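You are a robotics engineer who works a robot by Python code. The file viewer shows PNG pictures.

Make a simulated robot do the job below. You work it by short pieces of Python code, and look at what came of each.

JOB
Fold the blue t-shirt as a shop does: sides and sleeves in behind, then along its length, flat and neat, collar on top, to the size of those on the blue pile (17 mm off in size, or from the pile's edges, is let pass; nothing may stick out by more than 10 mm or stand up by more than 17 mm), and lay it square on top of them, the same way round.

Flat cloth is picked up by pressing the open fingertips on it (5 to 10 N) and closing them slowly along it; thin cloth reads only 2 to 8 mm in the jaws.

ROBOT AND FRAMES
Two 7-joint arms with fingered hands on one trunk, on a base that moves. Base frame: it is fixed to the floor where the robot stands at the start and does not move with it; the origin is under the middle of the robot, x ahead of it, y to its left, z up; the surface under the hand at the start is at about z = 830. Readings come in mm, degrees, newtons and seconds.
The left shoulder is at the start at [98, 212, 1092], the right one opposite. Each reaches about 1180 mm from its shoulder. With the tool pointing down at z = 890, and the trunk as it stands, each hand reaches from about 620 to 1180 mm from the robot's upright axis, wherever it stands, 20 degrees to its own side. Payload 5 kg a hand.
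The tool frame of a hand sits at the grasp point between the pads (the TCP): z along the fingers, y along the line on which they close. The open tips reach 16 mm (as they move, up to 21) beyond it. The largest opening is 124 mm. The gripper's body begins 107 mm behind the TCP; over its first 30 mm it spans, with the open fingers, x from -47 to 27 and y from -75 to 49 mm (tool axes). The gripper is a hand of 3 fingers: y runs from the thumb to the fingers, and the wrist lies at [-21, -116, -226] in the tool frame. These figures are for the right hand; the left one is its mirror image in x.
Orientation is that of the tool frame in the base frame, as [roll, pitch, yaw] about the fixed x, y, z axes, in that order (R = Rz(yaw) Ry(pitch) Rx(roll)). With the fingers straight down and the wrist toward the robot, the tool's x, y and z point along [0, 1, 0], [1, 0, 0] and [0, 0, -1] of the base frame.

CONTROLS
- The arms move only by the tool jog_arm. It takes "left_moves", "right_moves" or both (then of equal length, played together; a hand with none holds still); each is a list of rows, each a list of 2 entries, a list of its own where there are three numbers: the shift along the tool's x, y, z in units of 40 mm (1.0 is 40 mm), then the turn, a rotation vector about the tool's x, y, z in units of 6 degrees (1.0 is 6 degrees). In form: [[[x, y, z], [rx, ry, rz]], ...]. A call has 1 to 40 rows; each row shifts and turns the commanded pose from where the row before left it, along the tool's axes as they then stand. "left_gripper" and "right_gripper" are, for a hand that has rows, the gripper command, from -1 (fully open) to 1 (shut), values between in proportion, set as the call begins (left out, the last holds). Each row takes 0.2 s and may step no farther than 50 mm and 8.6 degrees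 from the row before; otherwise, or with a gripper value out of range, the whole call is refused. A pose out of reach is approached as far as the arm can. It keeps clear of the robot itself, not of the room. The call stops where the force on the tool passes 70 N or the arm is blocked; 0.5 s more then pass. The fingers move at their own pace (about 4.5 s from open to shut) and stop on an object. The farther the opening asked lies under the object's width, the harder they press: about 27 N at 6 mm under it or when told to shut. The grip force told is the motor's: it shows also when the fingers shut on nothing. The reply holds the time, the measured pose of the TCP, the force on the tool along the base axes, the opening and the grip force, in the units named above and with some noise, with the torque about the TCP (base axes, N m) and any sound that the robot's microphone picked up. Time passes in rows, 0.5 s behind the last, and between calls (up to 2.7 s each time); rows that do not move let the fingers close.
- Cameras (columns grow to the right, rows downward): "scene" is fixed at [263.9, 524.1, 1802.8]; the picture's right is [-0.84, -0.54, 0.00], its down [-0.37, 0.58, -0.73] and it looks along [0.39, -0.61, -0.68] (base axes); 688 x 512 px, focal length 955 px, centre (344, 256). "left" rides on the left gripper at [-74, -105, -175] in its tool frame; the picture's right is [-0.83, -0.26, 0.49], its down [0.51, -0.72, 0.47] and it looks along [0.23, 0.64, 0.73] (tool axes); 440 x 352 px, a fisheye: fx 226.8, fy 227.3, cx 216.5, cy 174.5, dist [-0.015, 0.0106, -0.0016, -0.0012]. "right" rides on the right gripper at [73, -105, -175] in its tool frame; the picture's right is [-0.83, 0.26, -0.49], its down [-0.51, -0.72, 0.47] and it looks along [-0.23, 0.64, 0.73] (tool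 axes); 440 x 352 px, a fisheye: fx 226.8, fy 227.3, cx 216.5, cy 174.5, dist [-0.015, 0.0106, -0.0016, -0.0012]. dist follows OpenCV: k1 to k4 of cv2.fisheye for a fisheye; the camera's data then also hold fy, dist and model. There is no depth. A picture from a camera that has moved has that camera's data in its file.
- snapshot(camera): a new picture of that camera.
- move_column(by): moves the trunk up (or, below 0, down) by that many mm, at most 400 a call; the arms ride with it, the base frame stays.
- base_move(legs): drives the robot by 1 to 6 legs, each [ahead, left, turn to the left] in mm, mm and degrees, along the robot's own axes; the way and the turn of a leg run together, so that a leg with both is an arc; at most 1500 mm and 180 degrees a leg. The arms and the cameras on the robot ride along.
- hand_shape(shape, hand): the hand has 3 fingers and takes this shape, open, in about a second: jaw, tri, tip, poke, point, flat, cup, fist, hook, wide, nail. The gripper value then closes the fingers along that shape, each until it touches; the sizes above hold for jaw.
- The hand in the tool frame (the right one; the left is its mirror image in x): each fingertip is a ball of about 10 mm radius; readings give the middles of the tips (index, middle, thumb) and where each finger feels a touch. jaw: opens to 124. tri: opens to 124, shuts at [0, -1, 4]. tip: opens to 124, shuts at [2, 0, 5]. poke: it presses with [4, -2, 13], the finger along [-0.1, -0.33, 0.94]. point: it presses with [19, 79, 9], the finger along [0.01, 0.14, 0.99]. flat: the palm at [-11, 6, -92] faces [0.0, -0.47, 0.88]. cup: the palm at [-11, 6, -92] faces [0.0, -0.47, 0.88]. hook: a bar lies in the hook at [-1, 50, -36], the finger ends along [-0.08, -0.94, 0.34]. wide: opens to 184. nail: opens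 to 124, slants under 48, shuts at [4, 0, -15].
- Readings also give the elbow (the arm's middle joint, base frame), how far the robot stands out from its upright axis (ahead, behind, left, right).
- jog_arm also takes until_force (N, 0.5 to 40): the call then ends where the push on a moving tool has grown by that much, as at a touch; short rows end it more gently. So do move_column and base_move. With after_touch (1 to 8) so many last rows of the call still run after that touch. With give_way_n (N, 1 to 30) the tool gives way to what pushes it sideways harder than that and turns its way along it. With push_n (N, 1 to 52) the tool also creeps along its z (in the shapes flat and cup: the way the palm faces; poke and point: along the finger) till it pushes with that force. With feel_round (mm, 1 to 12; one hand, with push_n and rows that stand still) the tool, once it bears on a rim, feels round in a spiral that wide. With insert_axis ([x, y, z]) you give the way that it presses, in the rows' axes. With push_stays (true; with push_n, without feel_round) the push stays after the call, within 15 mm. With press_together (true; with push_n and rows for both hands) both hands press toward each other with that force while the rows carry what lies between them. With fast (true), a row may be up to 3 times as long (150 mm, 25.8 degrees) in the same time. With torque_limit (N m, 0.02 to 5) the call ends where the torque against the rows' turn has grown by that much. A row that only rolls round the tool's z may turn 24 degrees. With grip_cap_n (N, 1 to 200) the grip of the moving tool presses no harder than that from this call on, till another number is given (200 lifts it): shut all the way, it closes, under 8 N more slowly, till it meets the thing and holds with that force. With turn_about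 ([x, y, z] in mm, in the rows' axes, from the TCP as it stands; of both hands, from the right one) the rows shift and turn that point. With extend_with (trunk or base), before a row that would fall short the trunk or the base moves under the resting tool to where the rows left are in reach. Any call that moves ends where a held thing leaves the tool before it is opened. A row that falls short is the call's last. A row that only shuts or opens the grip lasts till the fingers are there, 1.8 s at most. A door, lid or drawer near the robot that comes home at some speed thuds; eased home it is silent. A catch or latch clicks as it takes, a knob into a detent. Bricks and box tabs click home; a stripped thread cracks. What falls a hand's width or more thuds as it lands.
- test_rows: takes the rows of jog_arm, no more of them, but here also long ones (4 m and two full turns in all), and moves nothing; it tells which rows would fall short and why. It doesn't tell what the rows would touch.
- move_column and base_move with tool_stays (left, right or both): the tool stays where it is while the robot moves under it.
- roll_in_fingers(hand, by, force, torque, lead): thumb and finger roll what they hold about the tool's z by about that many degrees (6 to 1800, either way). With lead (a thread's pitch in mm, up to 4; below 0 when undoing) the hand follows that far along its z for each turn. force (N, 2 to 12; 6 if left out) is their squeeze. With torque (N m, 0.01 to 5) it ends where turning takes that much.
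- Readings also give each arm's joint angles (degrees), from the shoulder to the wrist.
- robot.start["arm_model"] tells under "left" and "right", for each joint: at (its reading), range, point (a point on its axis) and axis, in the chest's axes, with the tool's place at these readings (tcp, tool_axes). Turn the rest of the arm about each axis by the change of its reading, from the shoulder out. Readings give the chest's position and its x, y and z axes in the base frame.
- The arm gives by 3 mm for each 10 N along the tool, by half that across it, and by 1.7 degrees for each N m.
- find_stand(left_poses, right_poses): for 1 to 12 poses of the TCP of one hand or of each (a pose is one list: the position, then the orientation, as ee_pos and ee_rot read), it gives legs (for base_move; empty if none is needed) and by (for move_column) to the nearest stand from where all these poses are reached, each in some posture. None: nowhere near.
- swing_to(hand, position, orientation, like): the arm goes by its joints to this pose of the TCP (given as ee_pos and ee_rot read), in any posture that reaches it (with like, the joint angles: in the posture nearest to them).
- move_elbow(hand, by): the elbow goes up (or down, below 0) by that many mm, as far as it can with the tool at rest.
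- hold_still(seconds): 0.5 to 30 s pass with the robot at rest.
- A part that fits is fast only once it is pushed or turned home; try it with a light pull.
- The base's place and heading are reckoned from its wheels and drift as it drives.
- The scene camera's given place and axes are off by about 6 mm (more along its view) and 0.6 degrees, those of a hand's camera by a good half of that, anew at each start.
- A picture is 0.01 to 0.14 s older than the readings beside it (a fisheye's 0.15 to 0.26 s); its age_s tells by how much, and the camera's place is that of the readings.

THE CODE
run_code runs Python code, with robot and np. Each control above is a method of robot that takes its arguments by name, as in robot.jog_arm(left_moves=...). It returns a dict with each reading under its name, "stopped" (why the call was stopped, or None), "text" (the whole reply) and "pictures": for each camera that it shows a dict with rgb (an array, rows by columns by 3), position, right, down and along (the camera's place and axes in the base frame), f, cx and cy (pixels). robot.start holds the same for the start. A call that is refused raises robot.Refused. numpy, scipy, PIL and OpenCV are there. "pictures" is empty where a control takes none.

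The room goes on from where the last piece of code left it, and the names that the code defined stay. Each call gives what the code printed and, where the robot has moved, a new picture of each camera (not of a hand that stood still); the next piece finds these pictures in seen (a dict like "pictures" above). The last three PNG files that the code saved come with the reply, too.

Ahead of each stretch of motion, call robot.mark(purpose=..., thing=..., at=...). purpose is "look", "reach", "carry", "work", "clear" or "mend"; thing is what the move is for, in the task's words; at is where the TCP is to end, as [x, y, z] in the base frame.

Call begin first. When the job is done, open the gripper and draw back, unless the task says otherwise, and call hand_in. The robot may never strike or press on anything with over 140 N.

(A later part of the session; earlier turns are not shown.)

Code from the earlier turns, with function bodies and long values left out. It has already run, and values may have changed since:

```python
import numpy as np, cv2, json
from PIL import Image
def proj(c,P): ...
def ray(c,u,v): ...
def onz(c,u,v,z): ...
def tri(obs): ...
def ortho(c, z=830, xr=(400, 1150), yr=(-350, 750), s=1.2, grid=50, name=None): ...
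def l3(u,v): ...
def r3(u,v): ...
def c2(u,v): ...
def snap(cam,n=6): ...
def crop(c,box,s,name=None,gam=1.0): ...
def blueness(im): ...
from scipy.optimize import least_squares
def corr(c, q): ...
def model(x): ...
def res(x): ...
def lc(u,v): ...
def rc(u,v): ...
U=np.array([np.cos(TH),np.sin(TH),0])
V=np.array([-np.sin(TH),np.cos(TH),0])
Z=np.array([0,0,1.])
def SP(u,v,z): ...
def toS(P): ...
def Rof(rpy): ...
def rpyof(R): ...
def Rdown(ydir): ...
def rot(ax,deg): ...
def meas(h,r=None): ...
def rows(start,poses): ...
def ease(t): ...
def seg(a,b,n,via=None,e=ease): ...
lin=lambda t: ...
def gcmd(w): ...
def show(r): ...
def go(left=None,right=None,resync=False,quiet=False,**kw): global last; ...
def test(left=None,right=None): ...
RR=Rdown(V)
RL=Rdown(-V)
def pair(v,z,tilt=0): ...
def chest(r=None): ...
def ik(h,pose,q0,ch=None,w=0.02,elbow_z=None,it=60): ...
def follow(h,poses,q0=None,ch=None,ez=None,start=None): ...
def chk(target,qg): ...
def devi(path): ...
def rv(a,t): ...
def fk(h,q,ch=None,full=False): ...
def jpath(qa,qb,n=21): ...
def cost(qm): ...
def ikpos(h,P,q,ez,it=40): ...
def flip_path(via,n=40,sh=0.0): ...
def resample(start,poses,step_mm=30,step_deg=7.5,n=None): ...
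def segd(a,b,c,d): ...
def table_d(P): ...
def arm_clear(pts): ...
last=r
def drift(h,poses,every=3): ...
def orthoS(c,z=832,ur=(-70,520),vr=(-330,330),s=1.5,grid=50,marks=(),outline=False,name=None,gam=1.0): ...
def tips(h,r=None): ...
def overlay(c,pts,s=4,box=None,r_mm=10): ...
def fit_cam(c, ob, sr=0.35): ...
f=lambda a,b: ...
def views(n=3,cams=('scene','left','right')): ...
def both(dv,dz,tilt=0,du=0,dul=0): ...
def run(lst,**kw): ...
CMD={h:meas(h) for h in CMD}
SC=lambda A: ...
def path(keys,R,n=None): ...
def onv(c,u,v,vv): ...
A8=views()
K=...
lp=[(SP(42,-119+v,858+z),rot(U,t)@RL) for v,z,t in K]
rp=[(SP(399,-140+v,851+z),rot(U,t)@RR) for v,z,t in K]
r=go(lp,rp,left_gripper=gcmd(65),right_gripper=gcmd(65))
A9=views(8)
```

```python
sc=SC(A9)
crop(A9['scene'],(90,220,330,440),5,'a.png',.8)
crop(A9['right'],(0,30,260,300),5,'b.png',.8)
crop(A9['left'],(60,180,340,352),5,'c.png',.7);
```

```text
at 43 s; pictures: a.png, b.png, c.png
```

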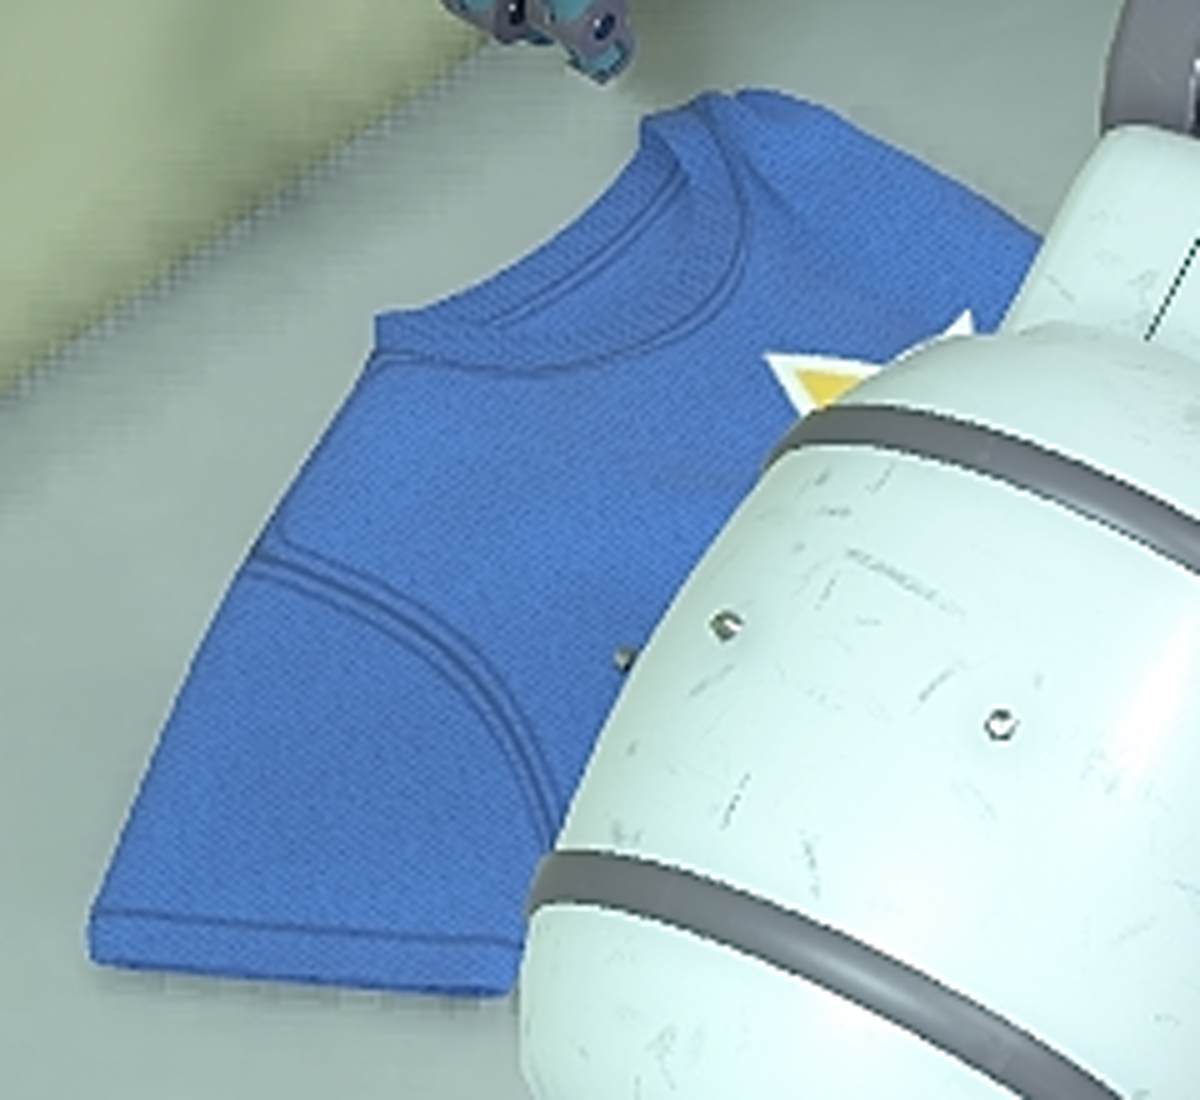

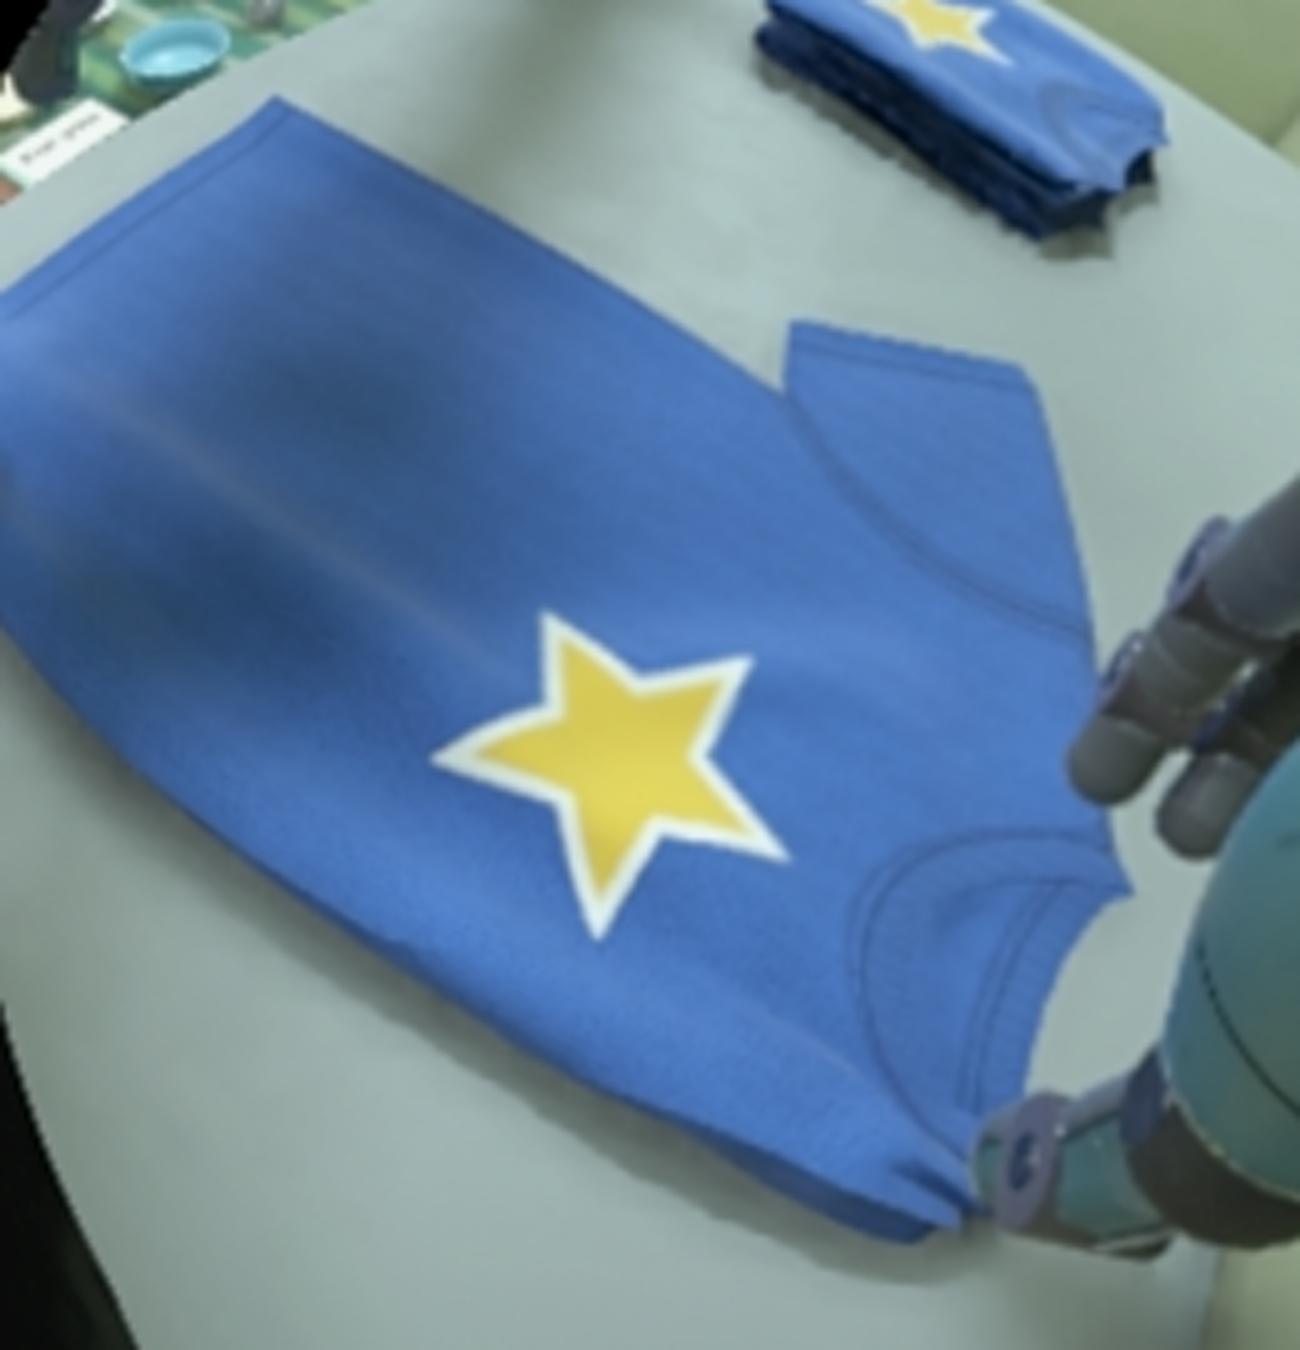

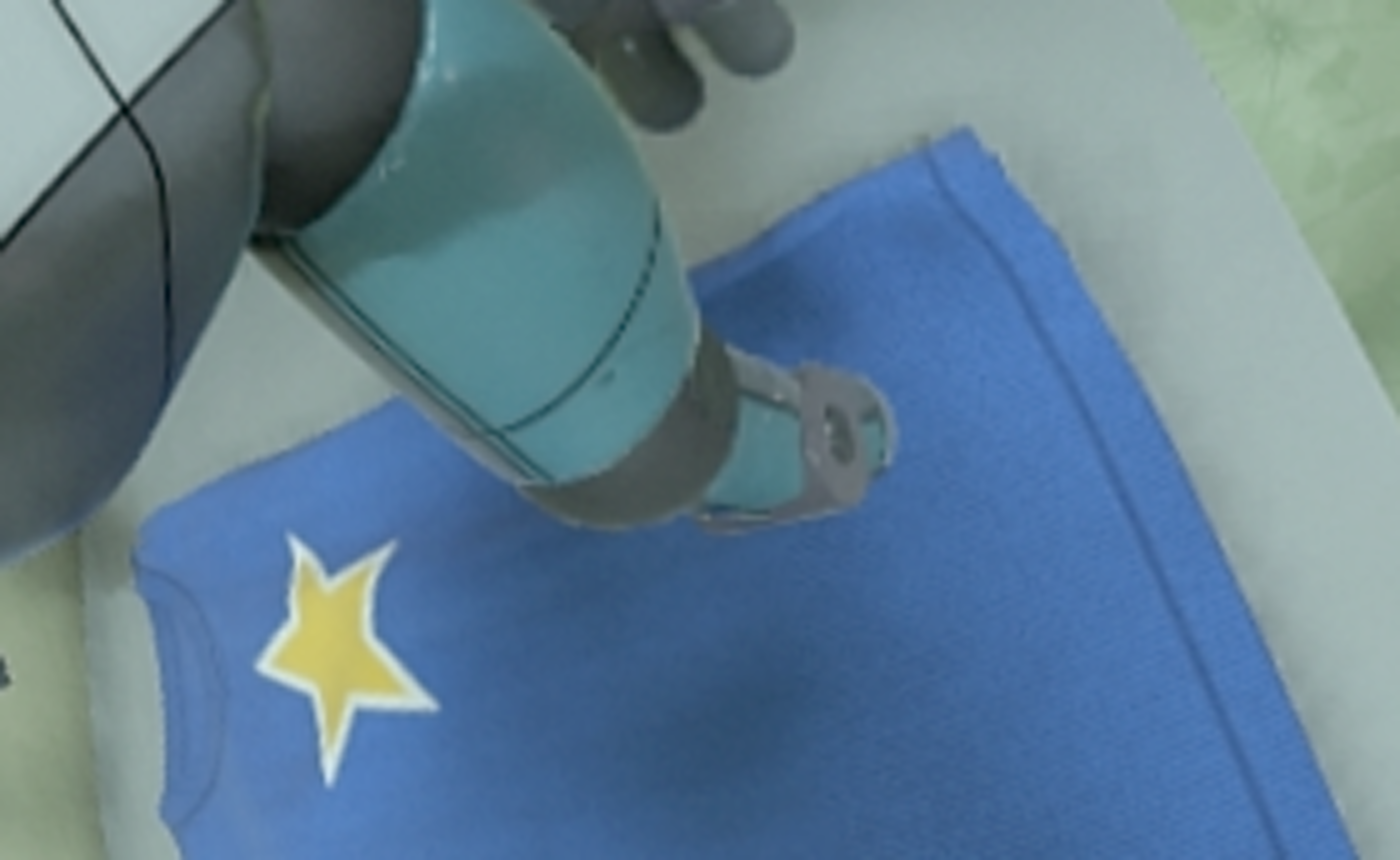

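```python
def cp(box,s): return lambda u,v:(box[0]+(u+.5)/s-.5,box[1]+(v+.5)/s-.5)
fs=cp((90,220),5); fr=cp((0,30),5); fl=cp((60,180),5)
def shiftcam(c,d,q=np.zeros(3)):
    cc=corr(c,np.r_[0,0,0,q]); cc['position']=c['position']+U*d[0]+V*d[1]+Z*d[2]; return cc
def reg(c,ob,prior=(0,0,0),sp=5,sr=.4):
    def res(p):
        cc=shiftcam(c,p[:3],p[3:]); return np.r_[np.concatenate([(proj(cc,P)-uv)/.6 for P,uv in ob]),(p[:3]-prior)/sp,p[3:]/sr]
    s=least_squares(res,np.zeros(6)); print('cam shift',s.x[:3],'turn',np.round(s.x[3:],2).tolist(),'rms',round(float(np.sqrt(np.mean(s.fun**2))),2)); return shiftcam(c,s.x[:3],s.x[3:])
hemL=onz(sc,60+(928+.5)/3-.5,160+(1021+.5)/3-.5,832)
fl_pts=[(onz(sc,*fs(376,316),832.5),fr(1134,892)),(onz(sc,*fs(92,962),832),fr(1022,366)),(onz(sc,*fs(505,995),832),fr(793,320)),(onz(sc,*fs(250,565),832),fr(1090,635)),(hemL,fr(277,96))]
print([toS(p[0]) for p in fl_pts])
rc_=reg(A9['right'],fl_pts,prior=(1.6,7,3.7))
for nm,a,b in (('top',fs(765,353),fr(793,862)),('R',fs(970,310),fr(598,943))):
    P,e=tri([(sc,*a),(rc_,*b)]); print(nm,toS(P),e)
lc_=shiftcam(A9['left'],(-5,-1,-4))
for nm,a,b in (('top',fl(254,667),fr(793,862)),('R',fl(289,531),fr(598,943)),('L',fl(330,790),fr(754,655)),('BL',fl(441,709),fr(546,609)),('BR',fl(399,538),fr(428,759))):
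    P,e=tri([(lc_,*a),(rc_,*b)]); print(nm,toS(P),e)
for z in (832,840,848,856):
    print(z,'scene',[toS(onz(sc,*fs(*p),z))[:2] for p in ((760,90),(830,112),(1040,240))],[toS(onz(sc,*cp((410,340),9)(*p),z))[:2] for p in ((110,35),(270,110),(503,268))])
    print(z,'right',[toS(onz(rc_,*fr(*p),z))[:2] for p in ((905,1243),(700,1130),(450,990),(200,822),(20,655))])
    print(z,'left',[toS(onz(lc_,*fl(*p),z))[:2] for p in ((150,520),(260,462),(400,398),(700,268),(800,205),(968,126))])
```

```text
[array([448. , -12.6, 832.5]), array([334.4, 192.4, 832. ]), array([245.6, 134. , 832. ]), array([404.4,  75.5, 832. ]), array([ -1. ,  85.9, 832. ])]
cam shift [-1.   5.2  2.7] turn [0.31, 0.25, -0.69] rms 1.08
top [347.4 -68.  838.1] [1.0, 1.0]
R [ 312.9 -117.   838.6] [0.9, 0.9]
top [347.7 -67.7 835.8] [1.5, 1.5]
R [ 313.  -117.   836.9] [1.3, 1.3]
L [308.7 -15.  836.9] [0.6, 0.6]
BL [248.9 -37.4 831.8] [0.6, 0.6]
BR [249.9 -99.2 837.2] [0.5, 0.5]
832 scene [array([ 429., -153.]), array([ 405.7, -159.1]), array([ 320. , -156.8])] [array([  92.4, -150.7]), array([  65.2, -153.5]), array([  21.3, -149.8])]
832 right [array([ 418.1, -147. ]), array([ 357.9, -144.1]), array([ 287.1, -145.7]), array([ 207.8, -147.6]), array([ 130.8, -144.4])]
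832 left [array([ 425.9, -150.3]), array([ 334. , -154.3]), array([ 245.1, -153.4]), array([ 109.9, -146.6]), array([  72.1, -149.7]), array([  16.1, -145.7])]
840 scene [array([ 422.4, -147. ]), array([ 399.4, -153. ]), array([ 314.4, -150.7])] [array([  88.7, -144.6]), array([  61.7, -147.5]), array([  18.1, -143.8])]
840 right [array([ 415.4, -148.9]), array([ 356.9, -146.1]), array([ 288.1, -147.6]), array([ 211.1, -149.5]), array([ 136.3, -146.3])]
840 left [array([ 412.5, -145.6]), array([ 323.4, -149.5]), array([ 237. , -148.7]), array([ 105.7, -142. ]), array([  68.9, -145.1]), array([  14.5, -141.1])]
848 scene [array([ 415.9, -140.9]), array([ 393. , -146.9]), array([ 308.7, -144.7])] [array([  84.9, -138.6]), array([  58.1, -141.4]), array([  14.9, -137.8])]
848 right [array([ 412.7, -150.8]), array([ 356. , -148.1]), array([ 289.2, -149.5]), array([ 214.4, -151.4]), array([ 141.9, -148.3])]
848 left [array([ 399.2, -141. ]), array([ 312.7, -144.7]), array([ 228.9, -143.9]), array([ 101.5, -137.5]), array([  65.8, -140.4]), array([  13. , -136.6])]
856 scene [array([ 409.3, -134.9]), array([ 386.7, -140.8]), array([ 303.1, -138.6])] [array([  81.1, -132.6]), array([  54.6, -135.4]), array([  11.7, -131.8])]
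856 right [array([ 410.1, -152.7]), array([ 355., -150.]), array([ 290.2, -151.5]), array([ 217.7, -153.2]), array([ 147.4, -150.3])]
856 left [array([ 385.9, -136.3]), array([ 302. , -139.9]), array([ 220.8, -139.2]), array([  97.2, -132.9]), array([  62.7, -135.7]), array([  11.5, -132.1])]
at 43 s; pictures: none, as the robot has not moved
```

```python
CMD={h:meas(h) for h in CMD}
robot.mark(purpose="reach",thing="blue t-shirt, left fold line at shoulder and hem",at=SP(386,26,843).tolist())
rt=(SP(386,26,864),RR); lt=(SP(40,18,868),RL)
r=go(seg(CMD['left'],lt,8,via=SP(40,5,935)),seg(CMD['right'],rt,8,via=SP(388,10,935)),left_gripper=gcmd(58),right_gripper=gcmd(55))
A10=views(4)
mk=[toS(t) for h in ('left','right') for t in tips(h)]
Image.fromarray(np.hstack([orthoS(A10['right'],z=829,ur=(200,480),vr=(-130,220),s=2.2,grid=20,marks=mk),orthoS(A10['left'],z=836,ur=(-40,240),vr=(-180,170),s=2.2,grid=20,marks=mk)])).save('a.png')
orthoS(SC(A10),z=833,ur=(-40,490),vr=(-220,220),s=2,name='b.png',marks=mk);
```

```text
t 44.8 stopped None
left uvz [ 39.8  16.7 866.9] dcmd [-0.4 -1.3 -1.1] rpy [179.9   0.1  -5.6] F [0.4, 0.3, -0.5] w 57.3 gf 0.0
   tips [[-8.7, 39.2, 4.9], [15.5, 39.3, 4.9], [-0.5, -38.5, 3.5]] q [108.1, 32.2, -68.8, 111.9, 92.8, -71.0, -20.4]
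right uvz [385.6  26.1 863.6] dcmd [-0.4  0.1 -0.4] rpy [180.    0.2 174.6] F [-0.1, -0.2, 0.1] w 55.5 gf 0.0
   tips [[9.2, 37.0, 4.2], [-15.5, 36.5, 3.7], [0.1, -37.9, 3.3]] q [118.0, 22.6, -70.5, 48.3, -74.1, 79.0, 117.7]
at 45 s; pictures: scene, right, left, a.png, b.png
```

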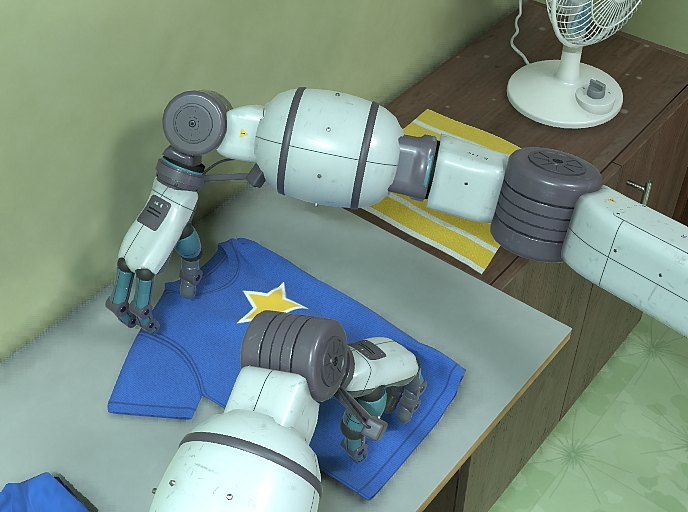

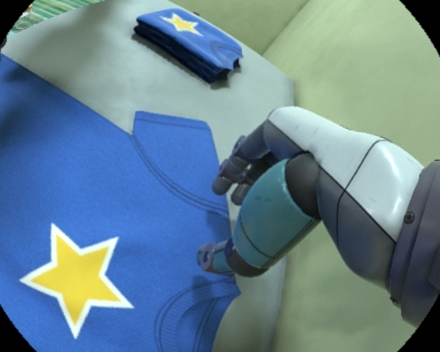

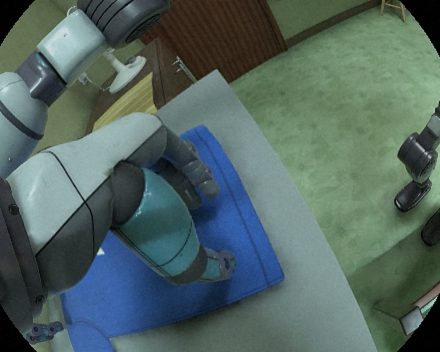

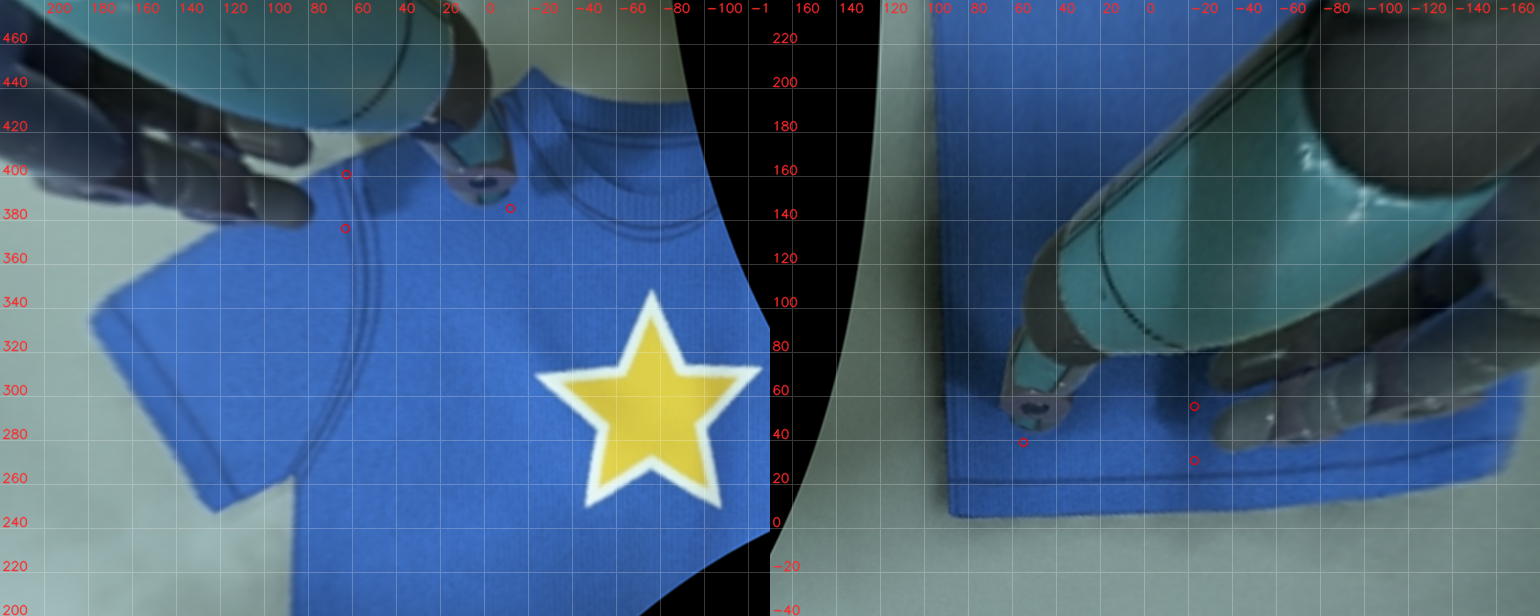

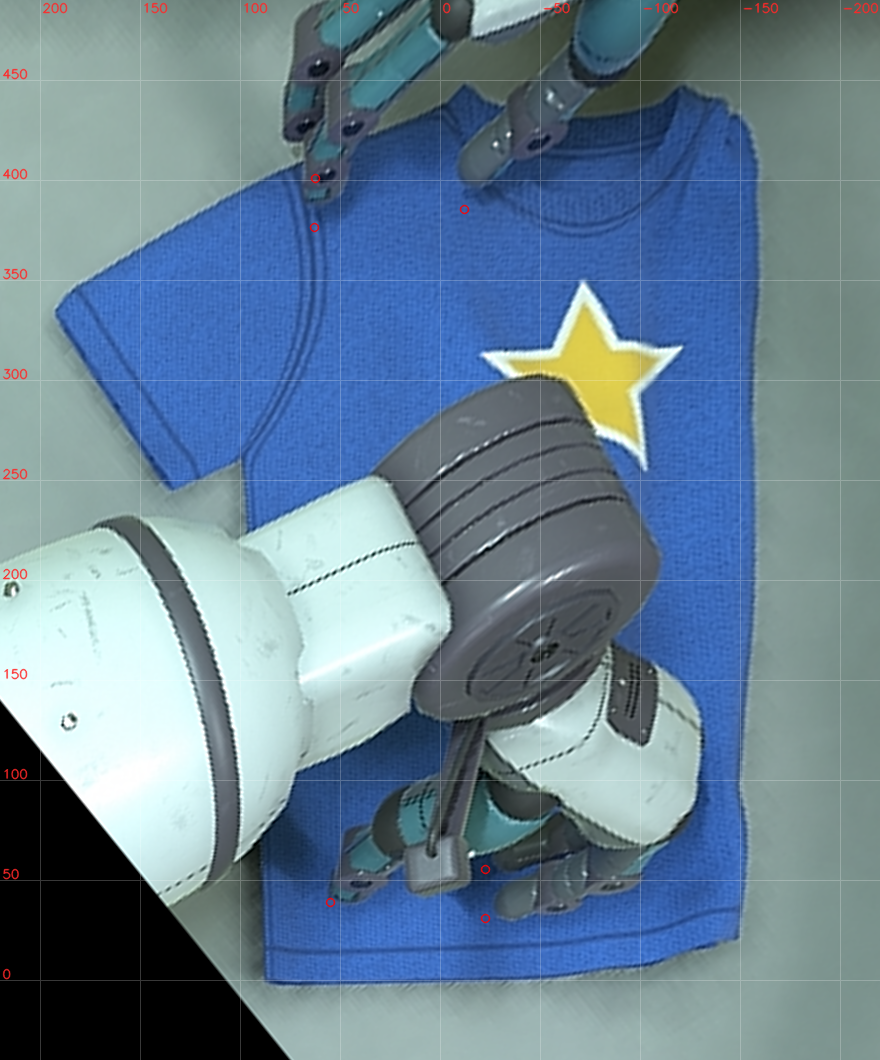

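```python
CMD={h:meas(h) for h in CMD}
rt=(SP(384,20,857),RR); lt=(SP(41,19,861),RL)
r=go(seg(CMD['left'],lt,2,e=lin)+[lt]*7,seg(CMD['right'],rt,2,e=lin)+[rt]*7,push_n=8,resync=True)
```

```text
t 46.7 stopped None
left uvz [ 40.5  19.8 848.7] dcmd [ -0.5   0.8 -12.3] rpy [179.8   0.   -5.6] F [1.6, -0.5, 8.8] w 56.8 gf 0.1
   tips [[-7.4, 38.6, 4.8], [16.3, 39.1, 5.0], [0.3, -38.3, 4.4]] q [106.5, 32.6, -69.3, 111.7, 91.6, -70.2, -21.7]
right uvz [383.1  20.2 840.8] dcmd [ -0.9   0.3 -16.2] rpy [-179.7    0.1  174.6] F [0.1, 0.0, 8.6] w 54.7 gf 0.2
   tips [[9.2, 37.0, 4.2], [-15.3, 36.6, 5.3], [0.2, -38.2, 3.6]] q [116.5, 22.9, -70.8, 48.3, -74.3, 78.2, 116.8]
at 47 s; pictures: scene, right, left
```

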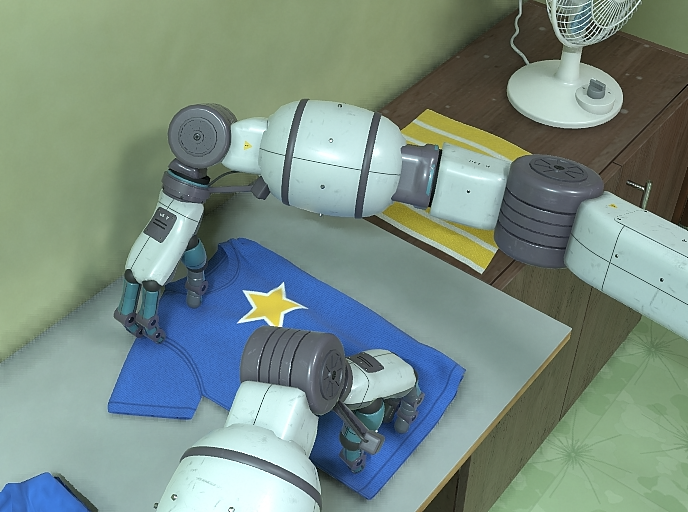

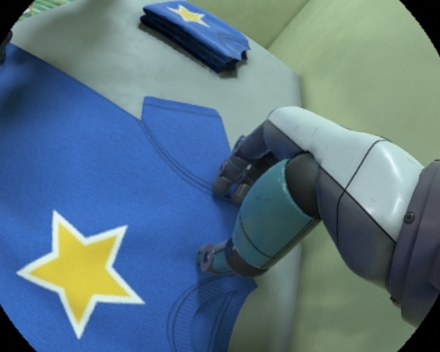

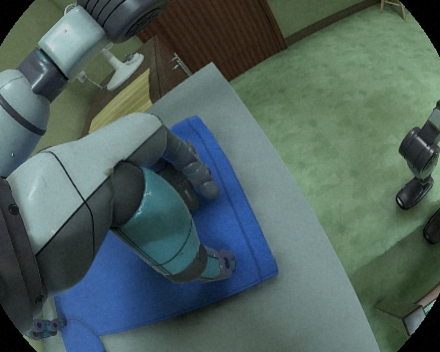

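```python
robot.mark(purpose="work",thing="blue t-shirt, pinch the left fold line",at=SP(383,-5,841).tolist())
pl,Rl=CMD['left']; pr,Rr_=CMD['right']
lp=[(pl-V*31*min(1,(i+1)/11),Rl) for i in range(14)]; rp=[(pr-V*25*min(1,(i+1)/11),Rr_) for i in range(14)]
r=go(lp,rp,push_n=8,left_gripper=1,right_gripper=1,resync=True)
def gaps(h):
    t=np.array(last[h+'_fingertips']); return np.linalg.norm(t[:2]-t[2],axis=1)
print(gaps('left'),gaps('right'))
A11=views()
Image.fromarray(np.hstack([crop(A11['right'],(100,100,310,310),3.6,gam=.75),crop(A11['left'],(100,100,310,310),3.6,gam=.75)])).save('a.png')
crop(A11['scene'],(80,200,500,510),3,'b.png',.85);
```

```text
t 50.1 stopped None
left uvz [ 40.2 -11.1 849.2] dcmd [-0.3  0.2  0.5] rpy [-179.9    0.    -5.6] F [0.2, 0.7, 6.2] w 0.0 gf 27.3
   tips [[-10.1, 1.7, 5.0], [15.4, 3.2, 3.8], [1.3, -15.7, 5.5]] q [106.9, 29.1, -69.9, 110.5, 89.7, -70.3, -19.2]
right uvz [381.9  -4.6 841.4] dcmd [-1.2  0.4  0.6] rpy [-180.     0.   174.6] F [-2.5, 0.7, 8.5] w 0.0 gf 26.7
   tips [[4.4, 7.0, 5.4], [-16.2, 4.5, 6.2], [-0.4, -14.2, 3.7]] q [116.2, 25.0, -70.4, 49.2, -73.8, 79.0, 115.8]
[20.8 23.6] [21.8 24.6]
at 52 s; pictures: scene, right, left, a.png, b.png
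```

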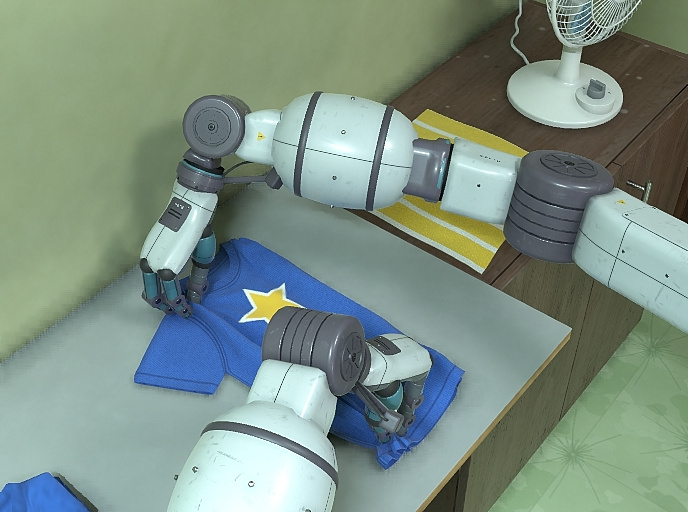

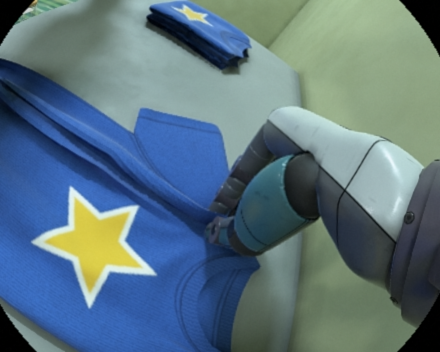

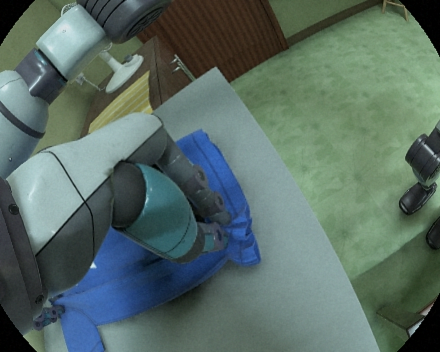

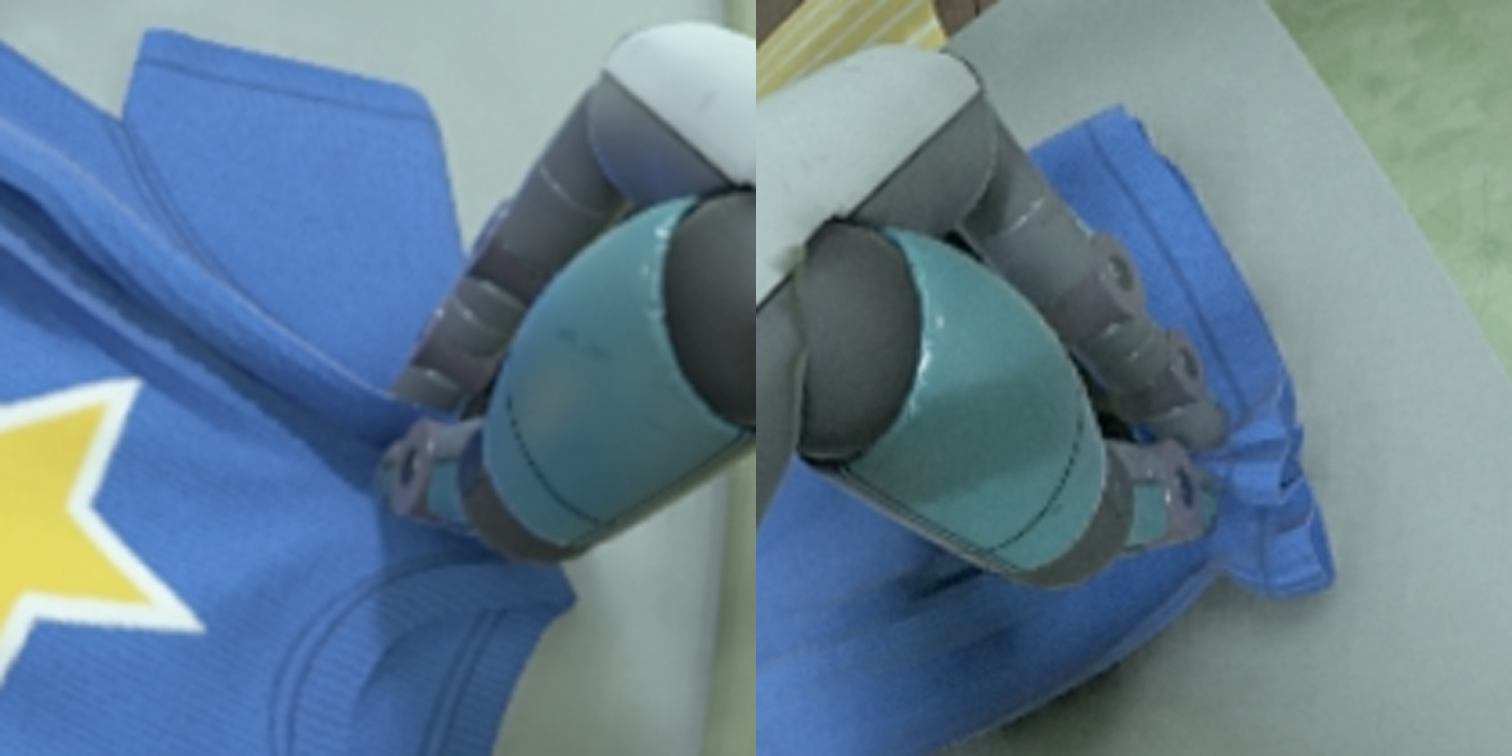

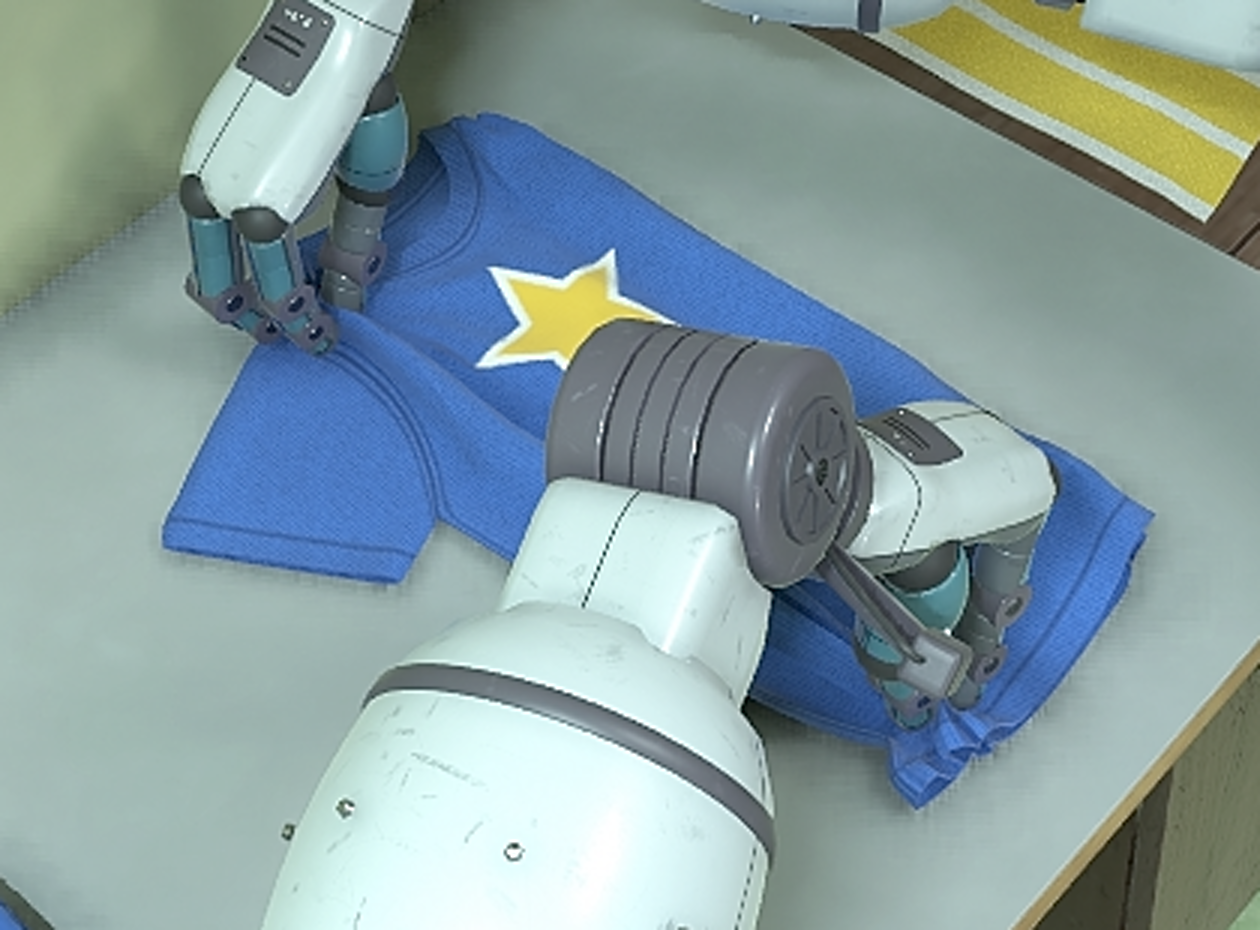

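```python
robot.mark(purpose="work",thing="blue t-shirt, lift the left fold line so the side hangs",at=SP(383,-135,1000).tolist())
G={h:toS(CMD[h][0]) for h in CMD}; G['right'][0]=383
r=run([(0,5),(-3,14),(-8,27),(-14,42)],quiet=True)
print(gaps('left'),gaps('right'),r['left_finger_force'],r['right_finger_force'])
if min(r['left_finger_force'],r['right_finger_force'])>15 and gaps('left').max()>18 and gaps('right').max()>18:
    r=run([(-22,58),(-31,74),(-41,90),(-52,105),(-65,120),(-80,134),(-95,145),(-110,154),(-121,159),(-127,161)])
A12=views()
crop(A12['scene'],(60,100,520,510),3,'a.png',.85)
Image.fromarray(np.hstack([crop(A12['right'],(0,0,300,352),2.6,gam=.7),crop(A12['left'],(0,0,300,352),2.6,gam=.7)])).save('b.png')
```

```text
[20.3 21.2] [21.8 24.6] 27.4 26.9
t 55.7 stopped None
left uvz [  41.4 -137.5 1006.3] dcmd [ 1.2  0.5 -3.9] rpy [179.9   0.2  -5.6] F [0.9, 0.2, -0.7] w 0.0 gf 27.2
   tips [[-10.2, 2.5, 5.2], [13.9, 2.0, 4.9], [0.7, -14.6, 4.3]] q [120.2, 12.7, -66.5, 100.6, 94.4, -76.3, -8.7]
right uvz [ 384.8 -132.5  997.5] dcmd [ 1.7 -1.1 -4.9] rpy [180.   -0.1 174. ] F [-1.2, 0.1, -0.2] w 0.0 gf 27.3
   tips [[4.4, 7.0, 5.4], [-16.2, 4.5, 6.2], [-0.4, -14.2, 3.7]] q [126.4, 31.0, -67.8, 44.5, -71.0, 92.8, 113.4]
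at 57 s; pictures: scene, right, left, a.png, b.png
```

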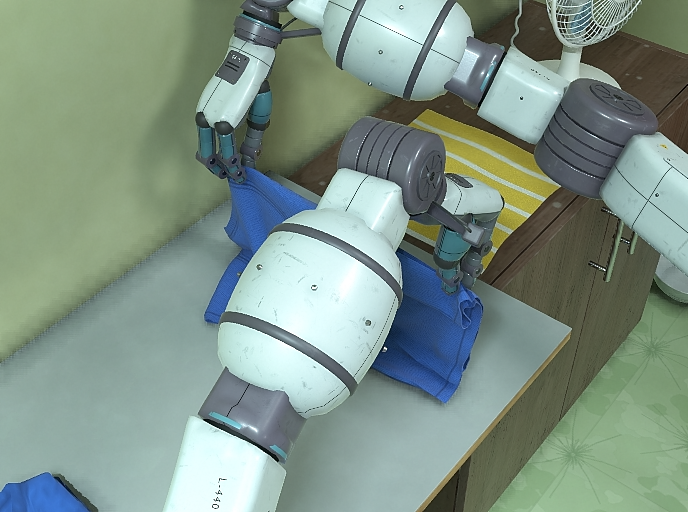

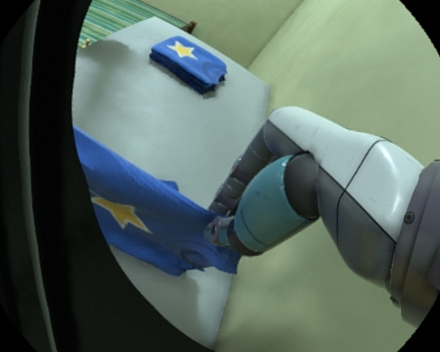

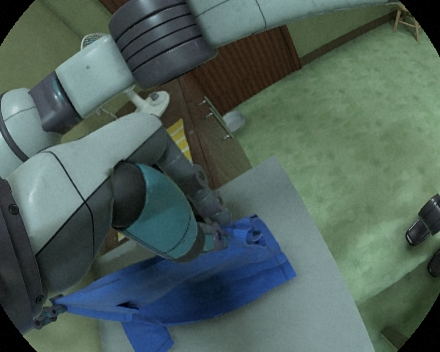

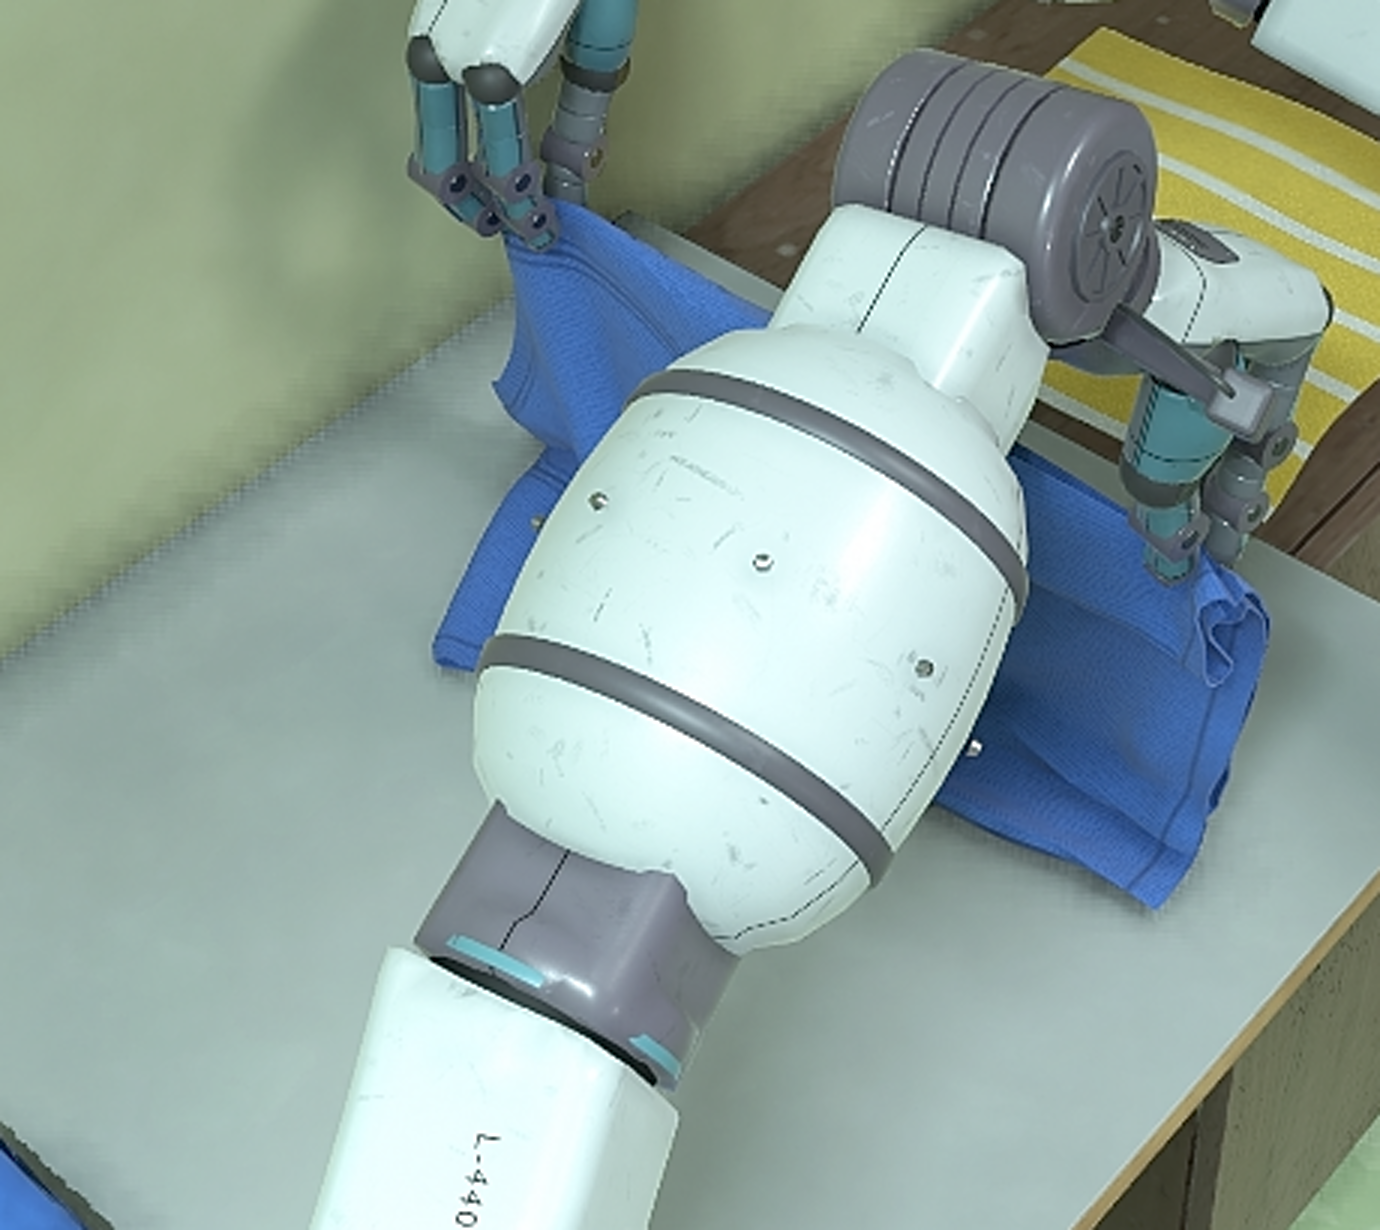

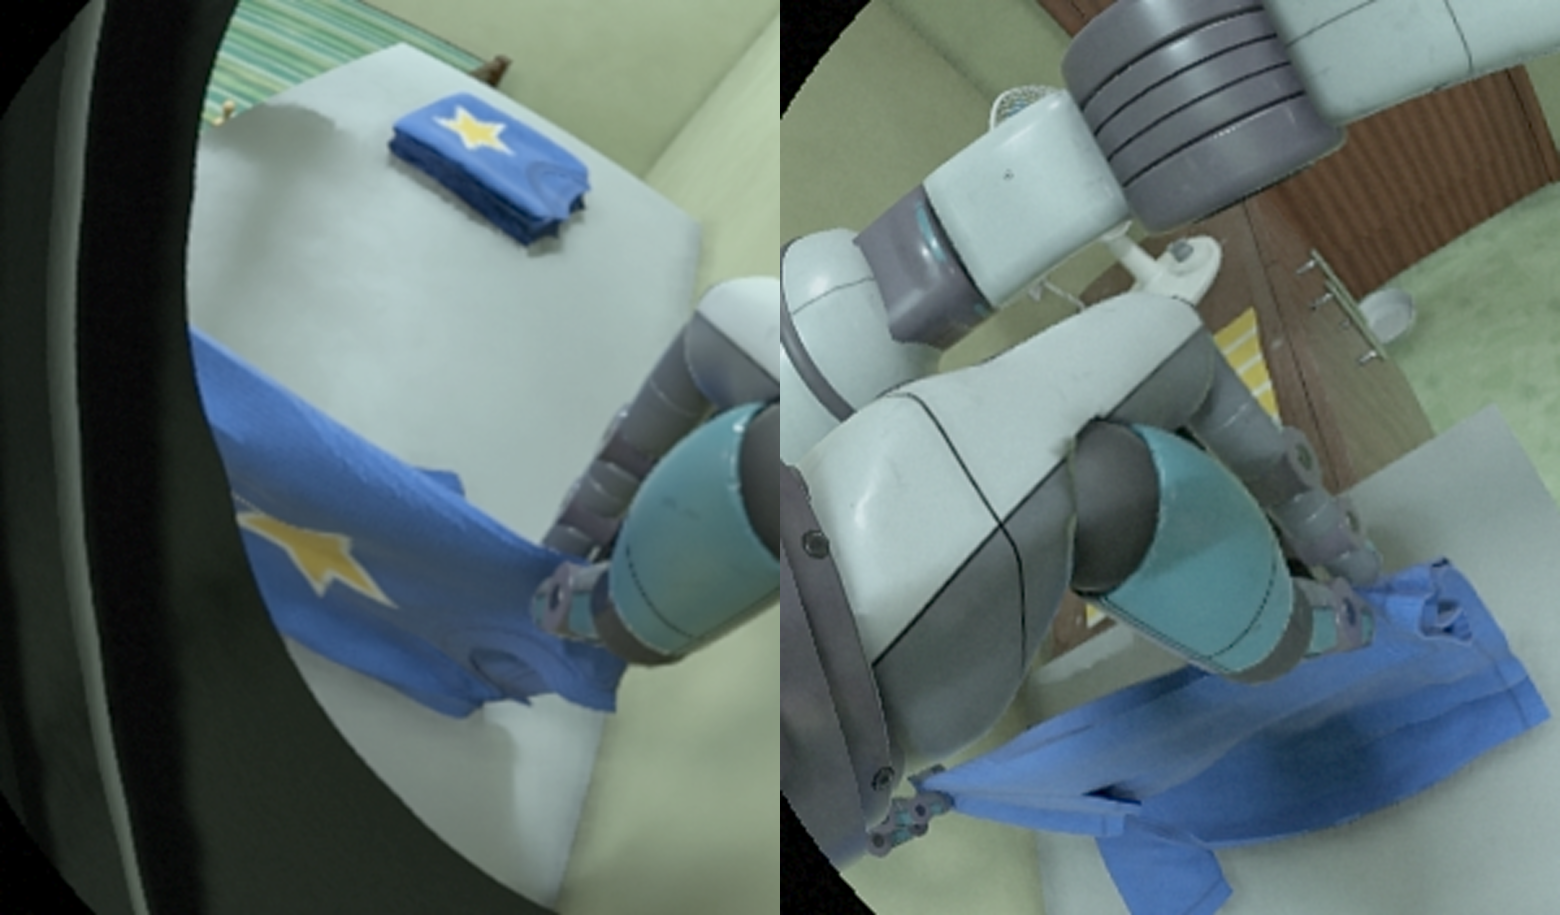

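```python
A12=views(6)
Image.fromarray(np.hstack([orthoS(SC(A12),z=832,ur=(-40,490),vr=(-260,100),s=2,grid=20),orthoS(shiftcam(A12['left'],(-5,-1,-4)),z=832,ur=(-40,490),vr=(-260,100),s=2,grid=20,gam=.7)])).save('a.png')
crop(A12['left'],(30,190,320,352),5,'b.png',.55)
crop(A12['scene'],(370,270,500,420),8,'c.png',.7);
```

```text
at 57 s; pictures: a.png, b.png, c.png
```

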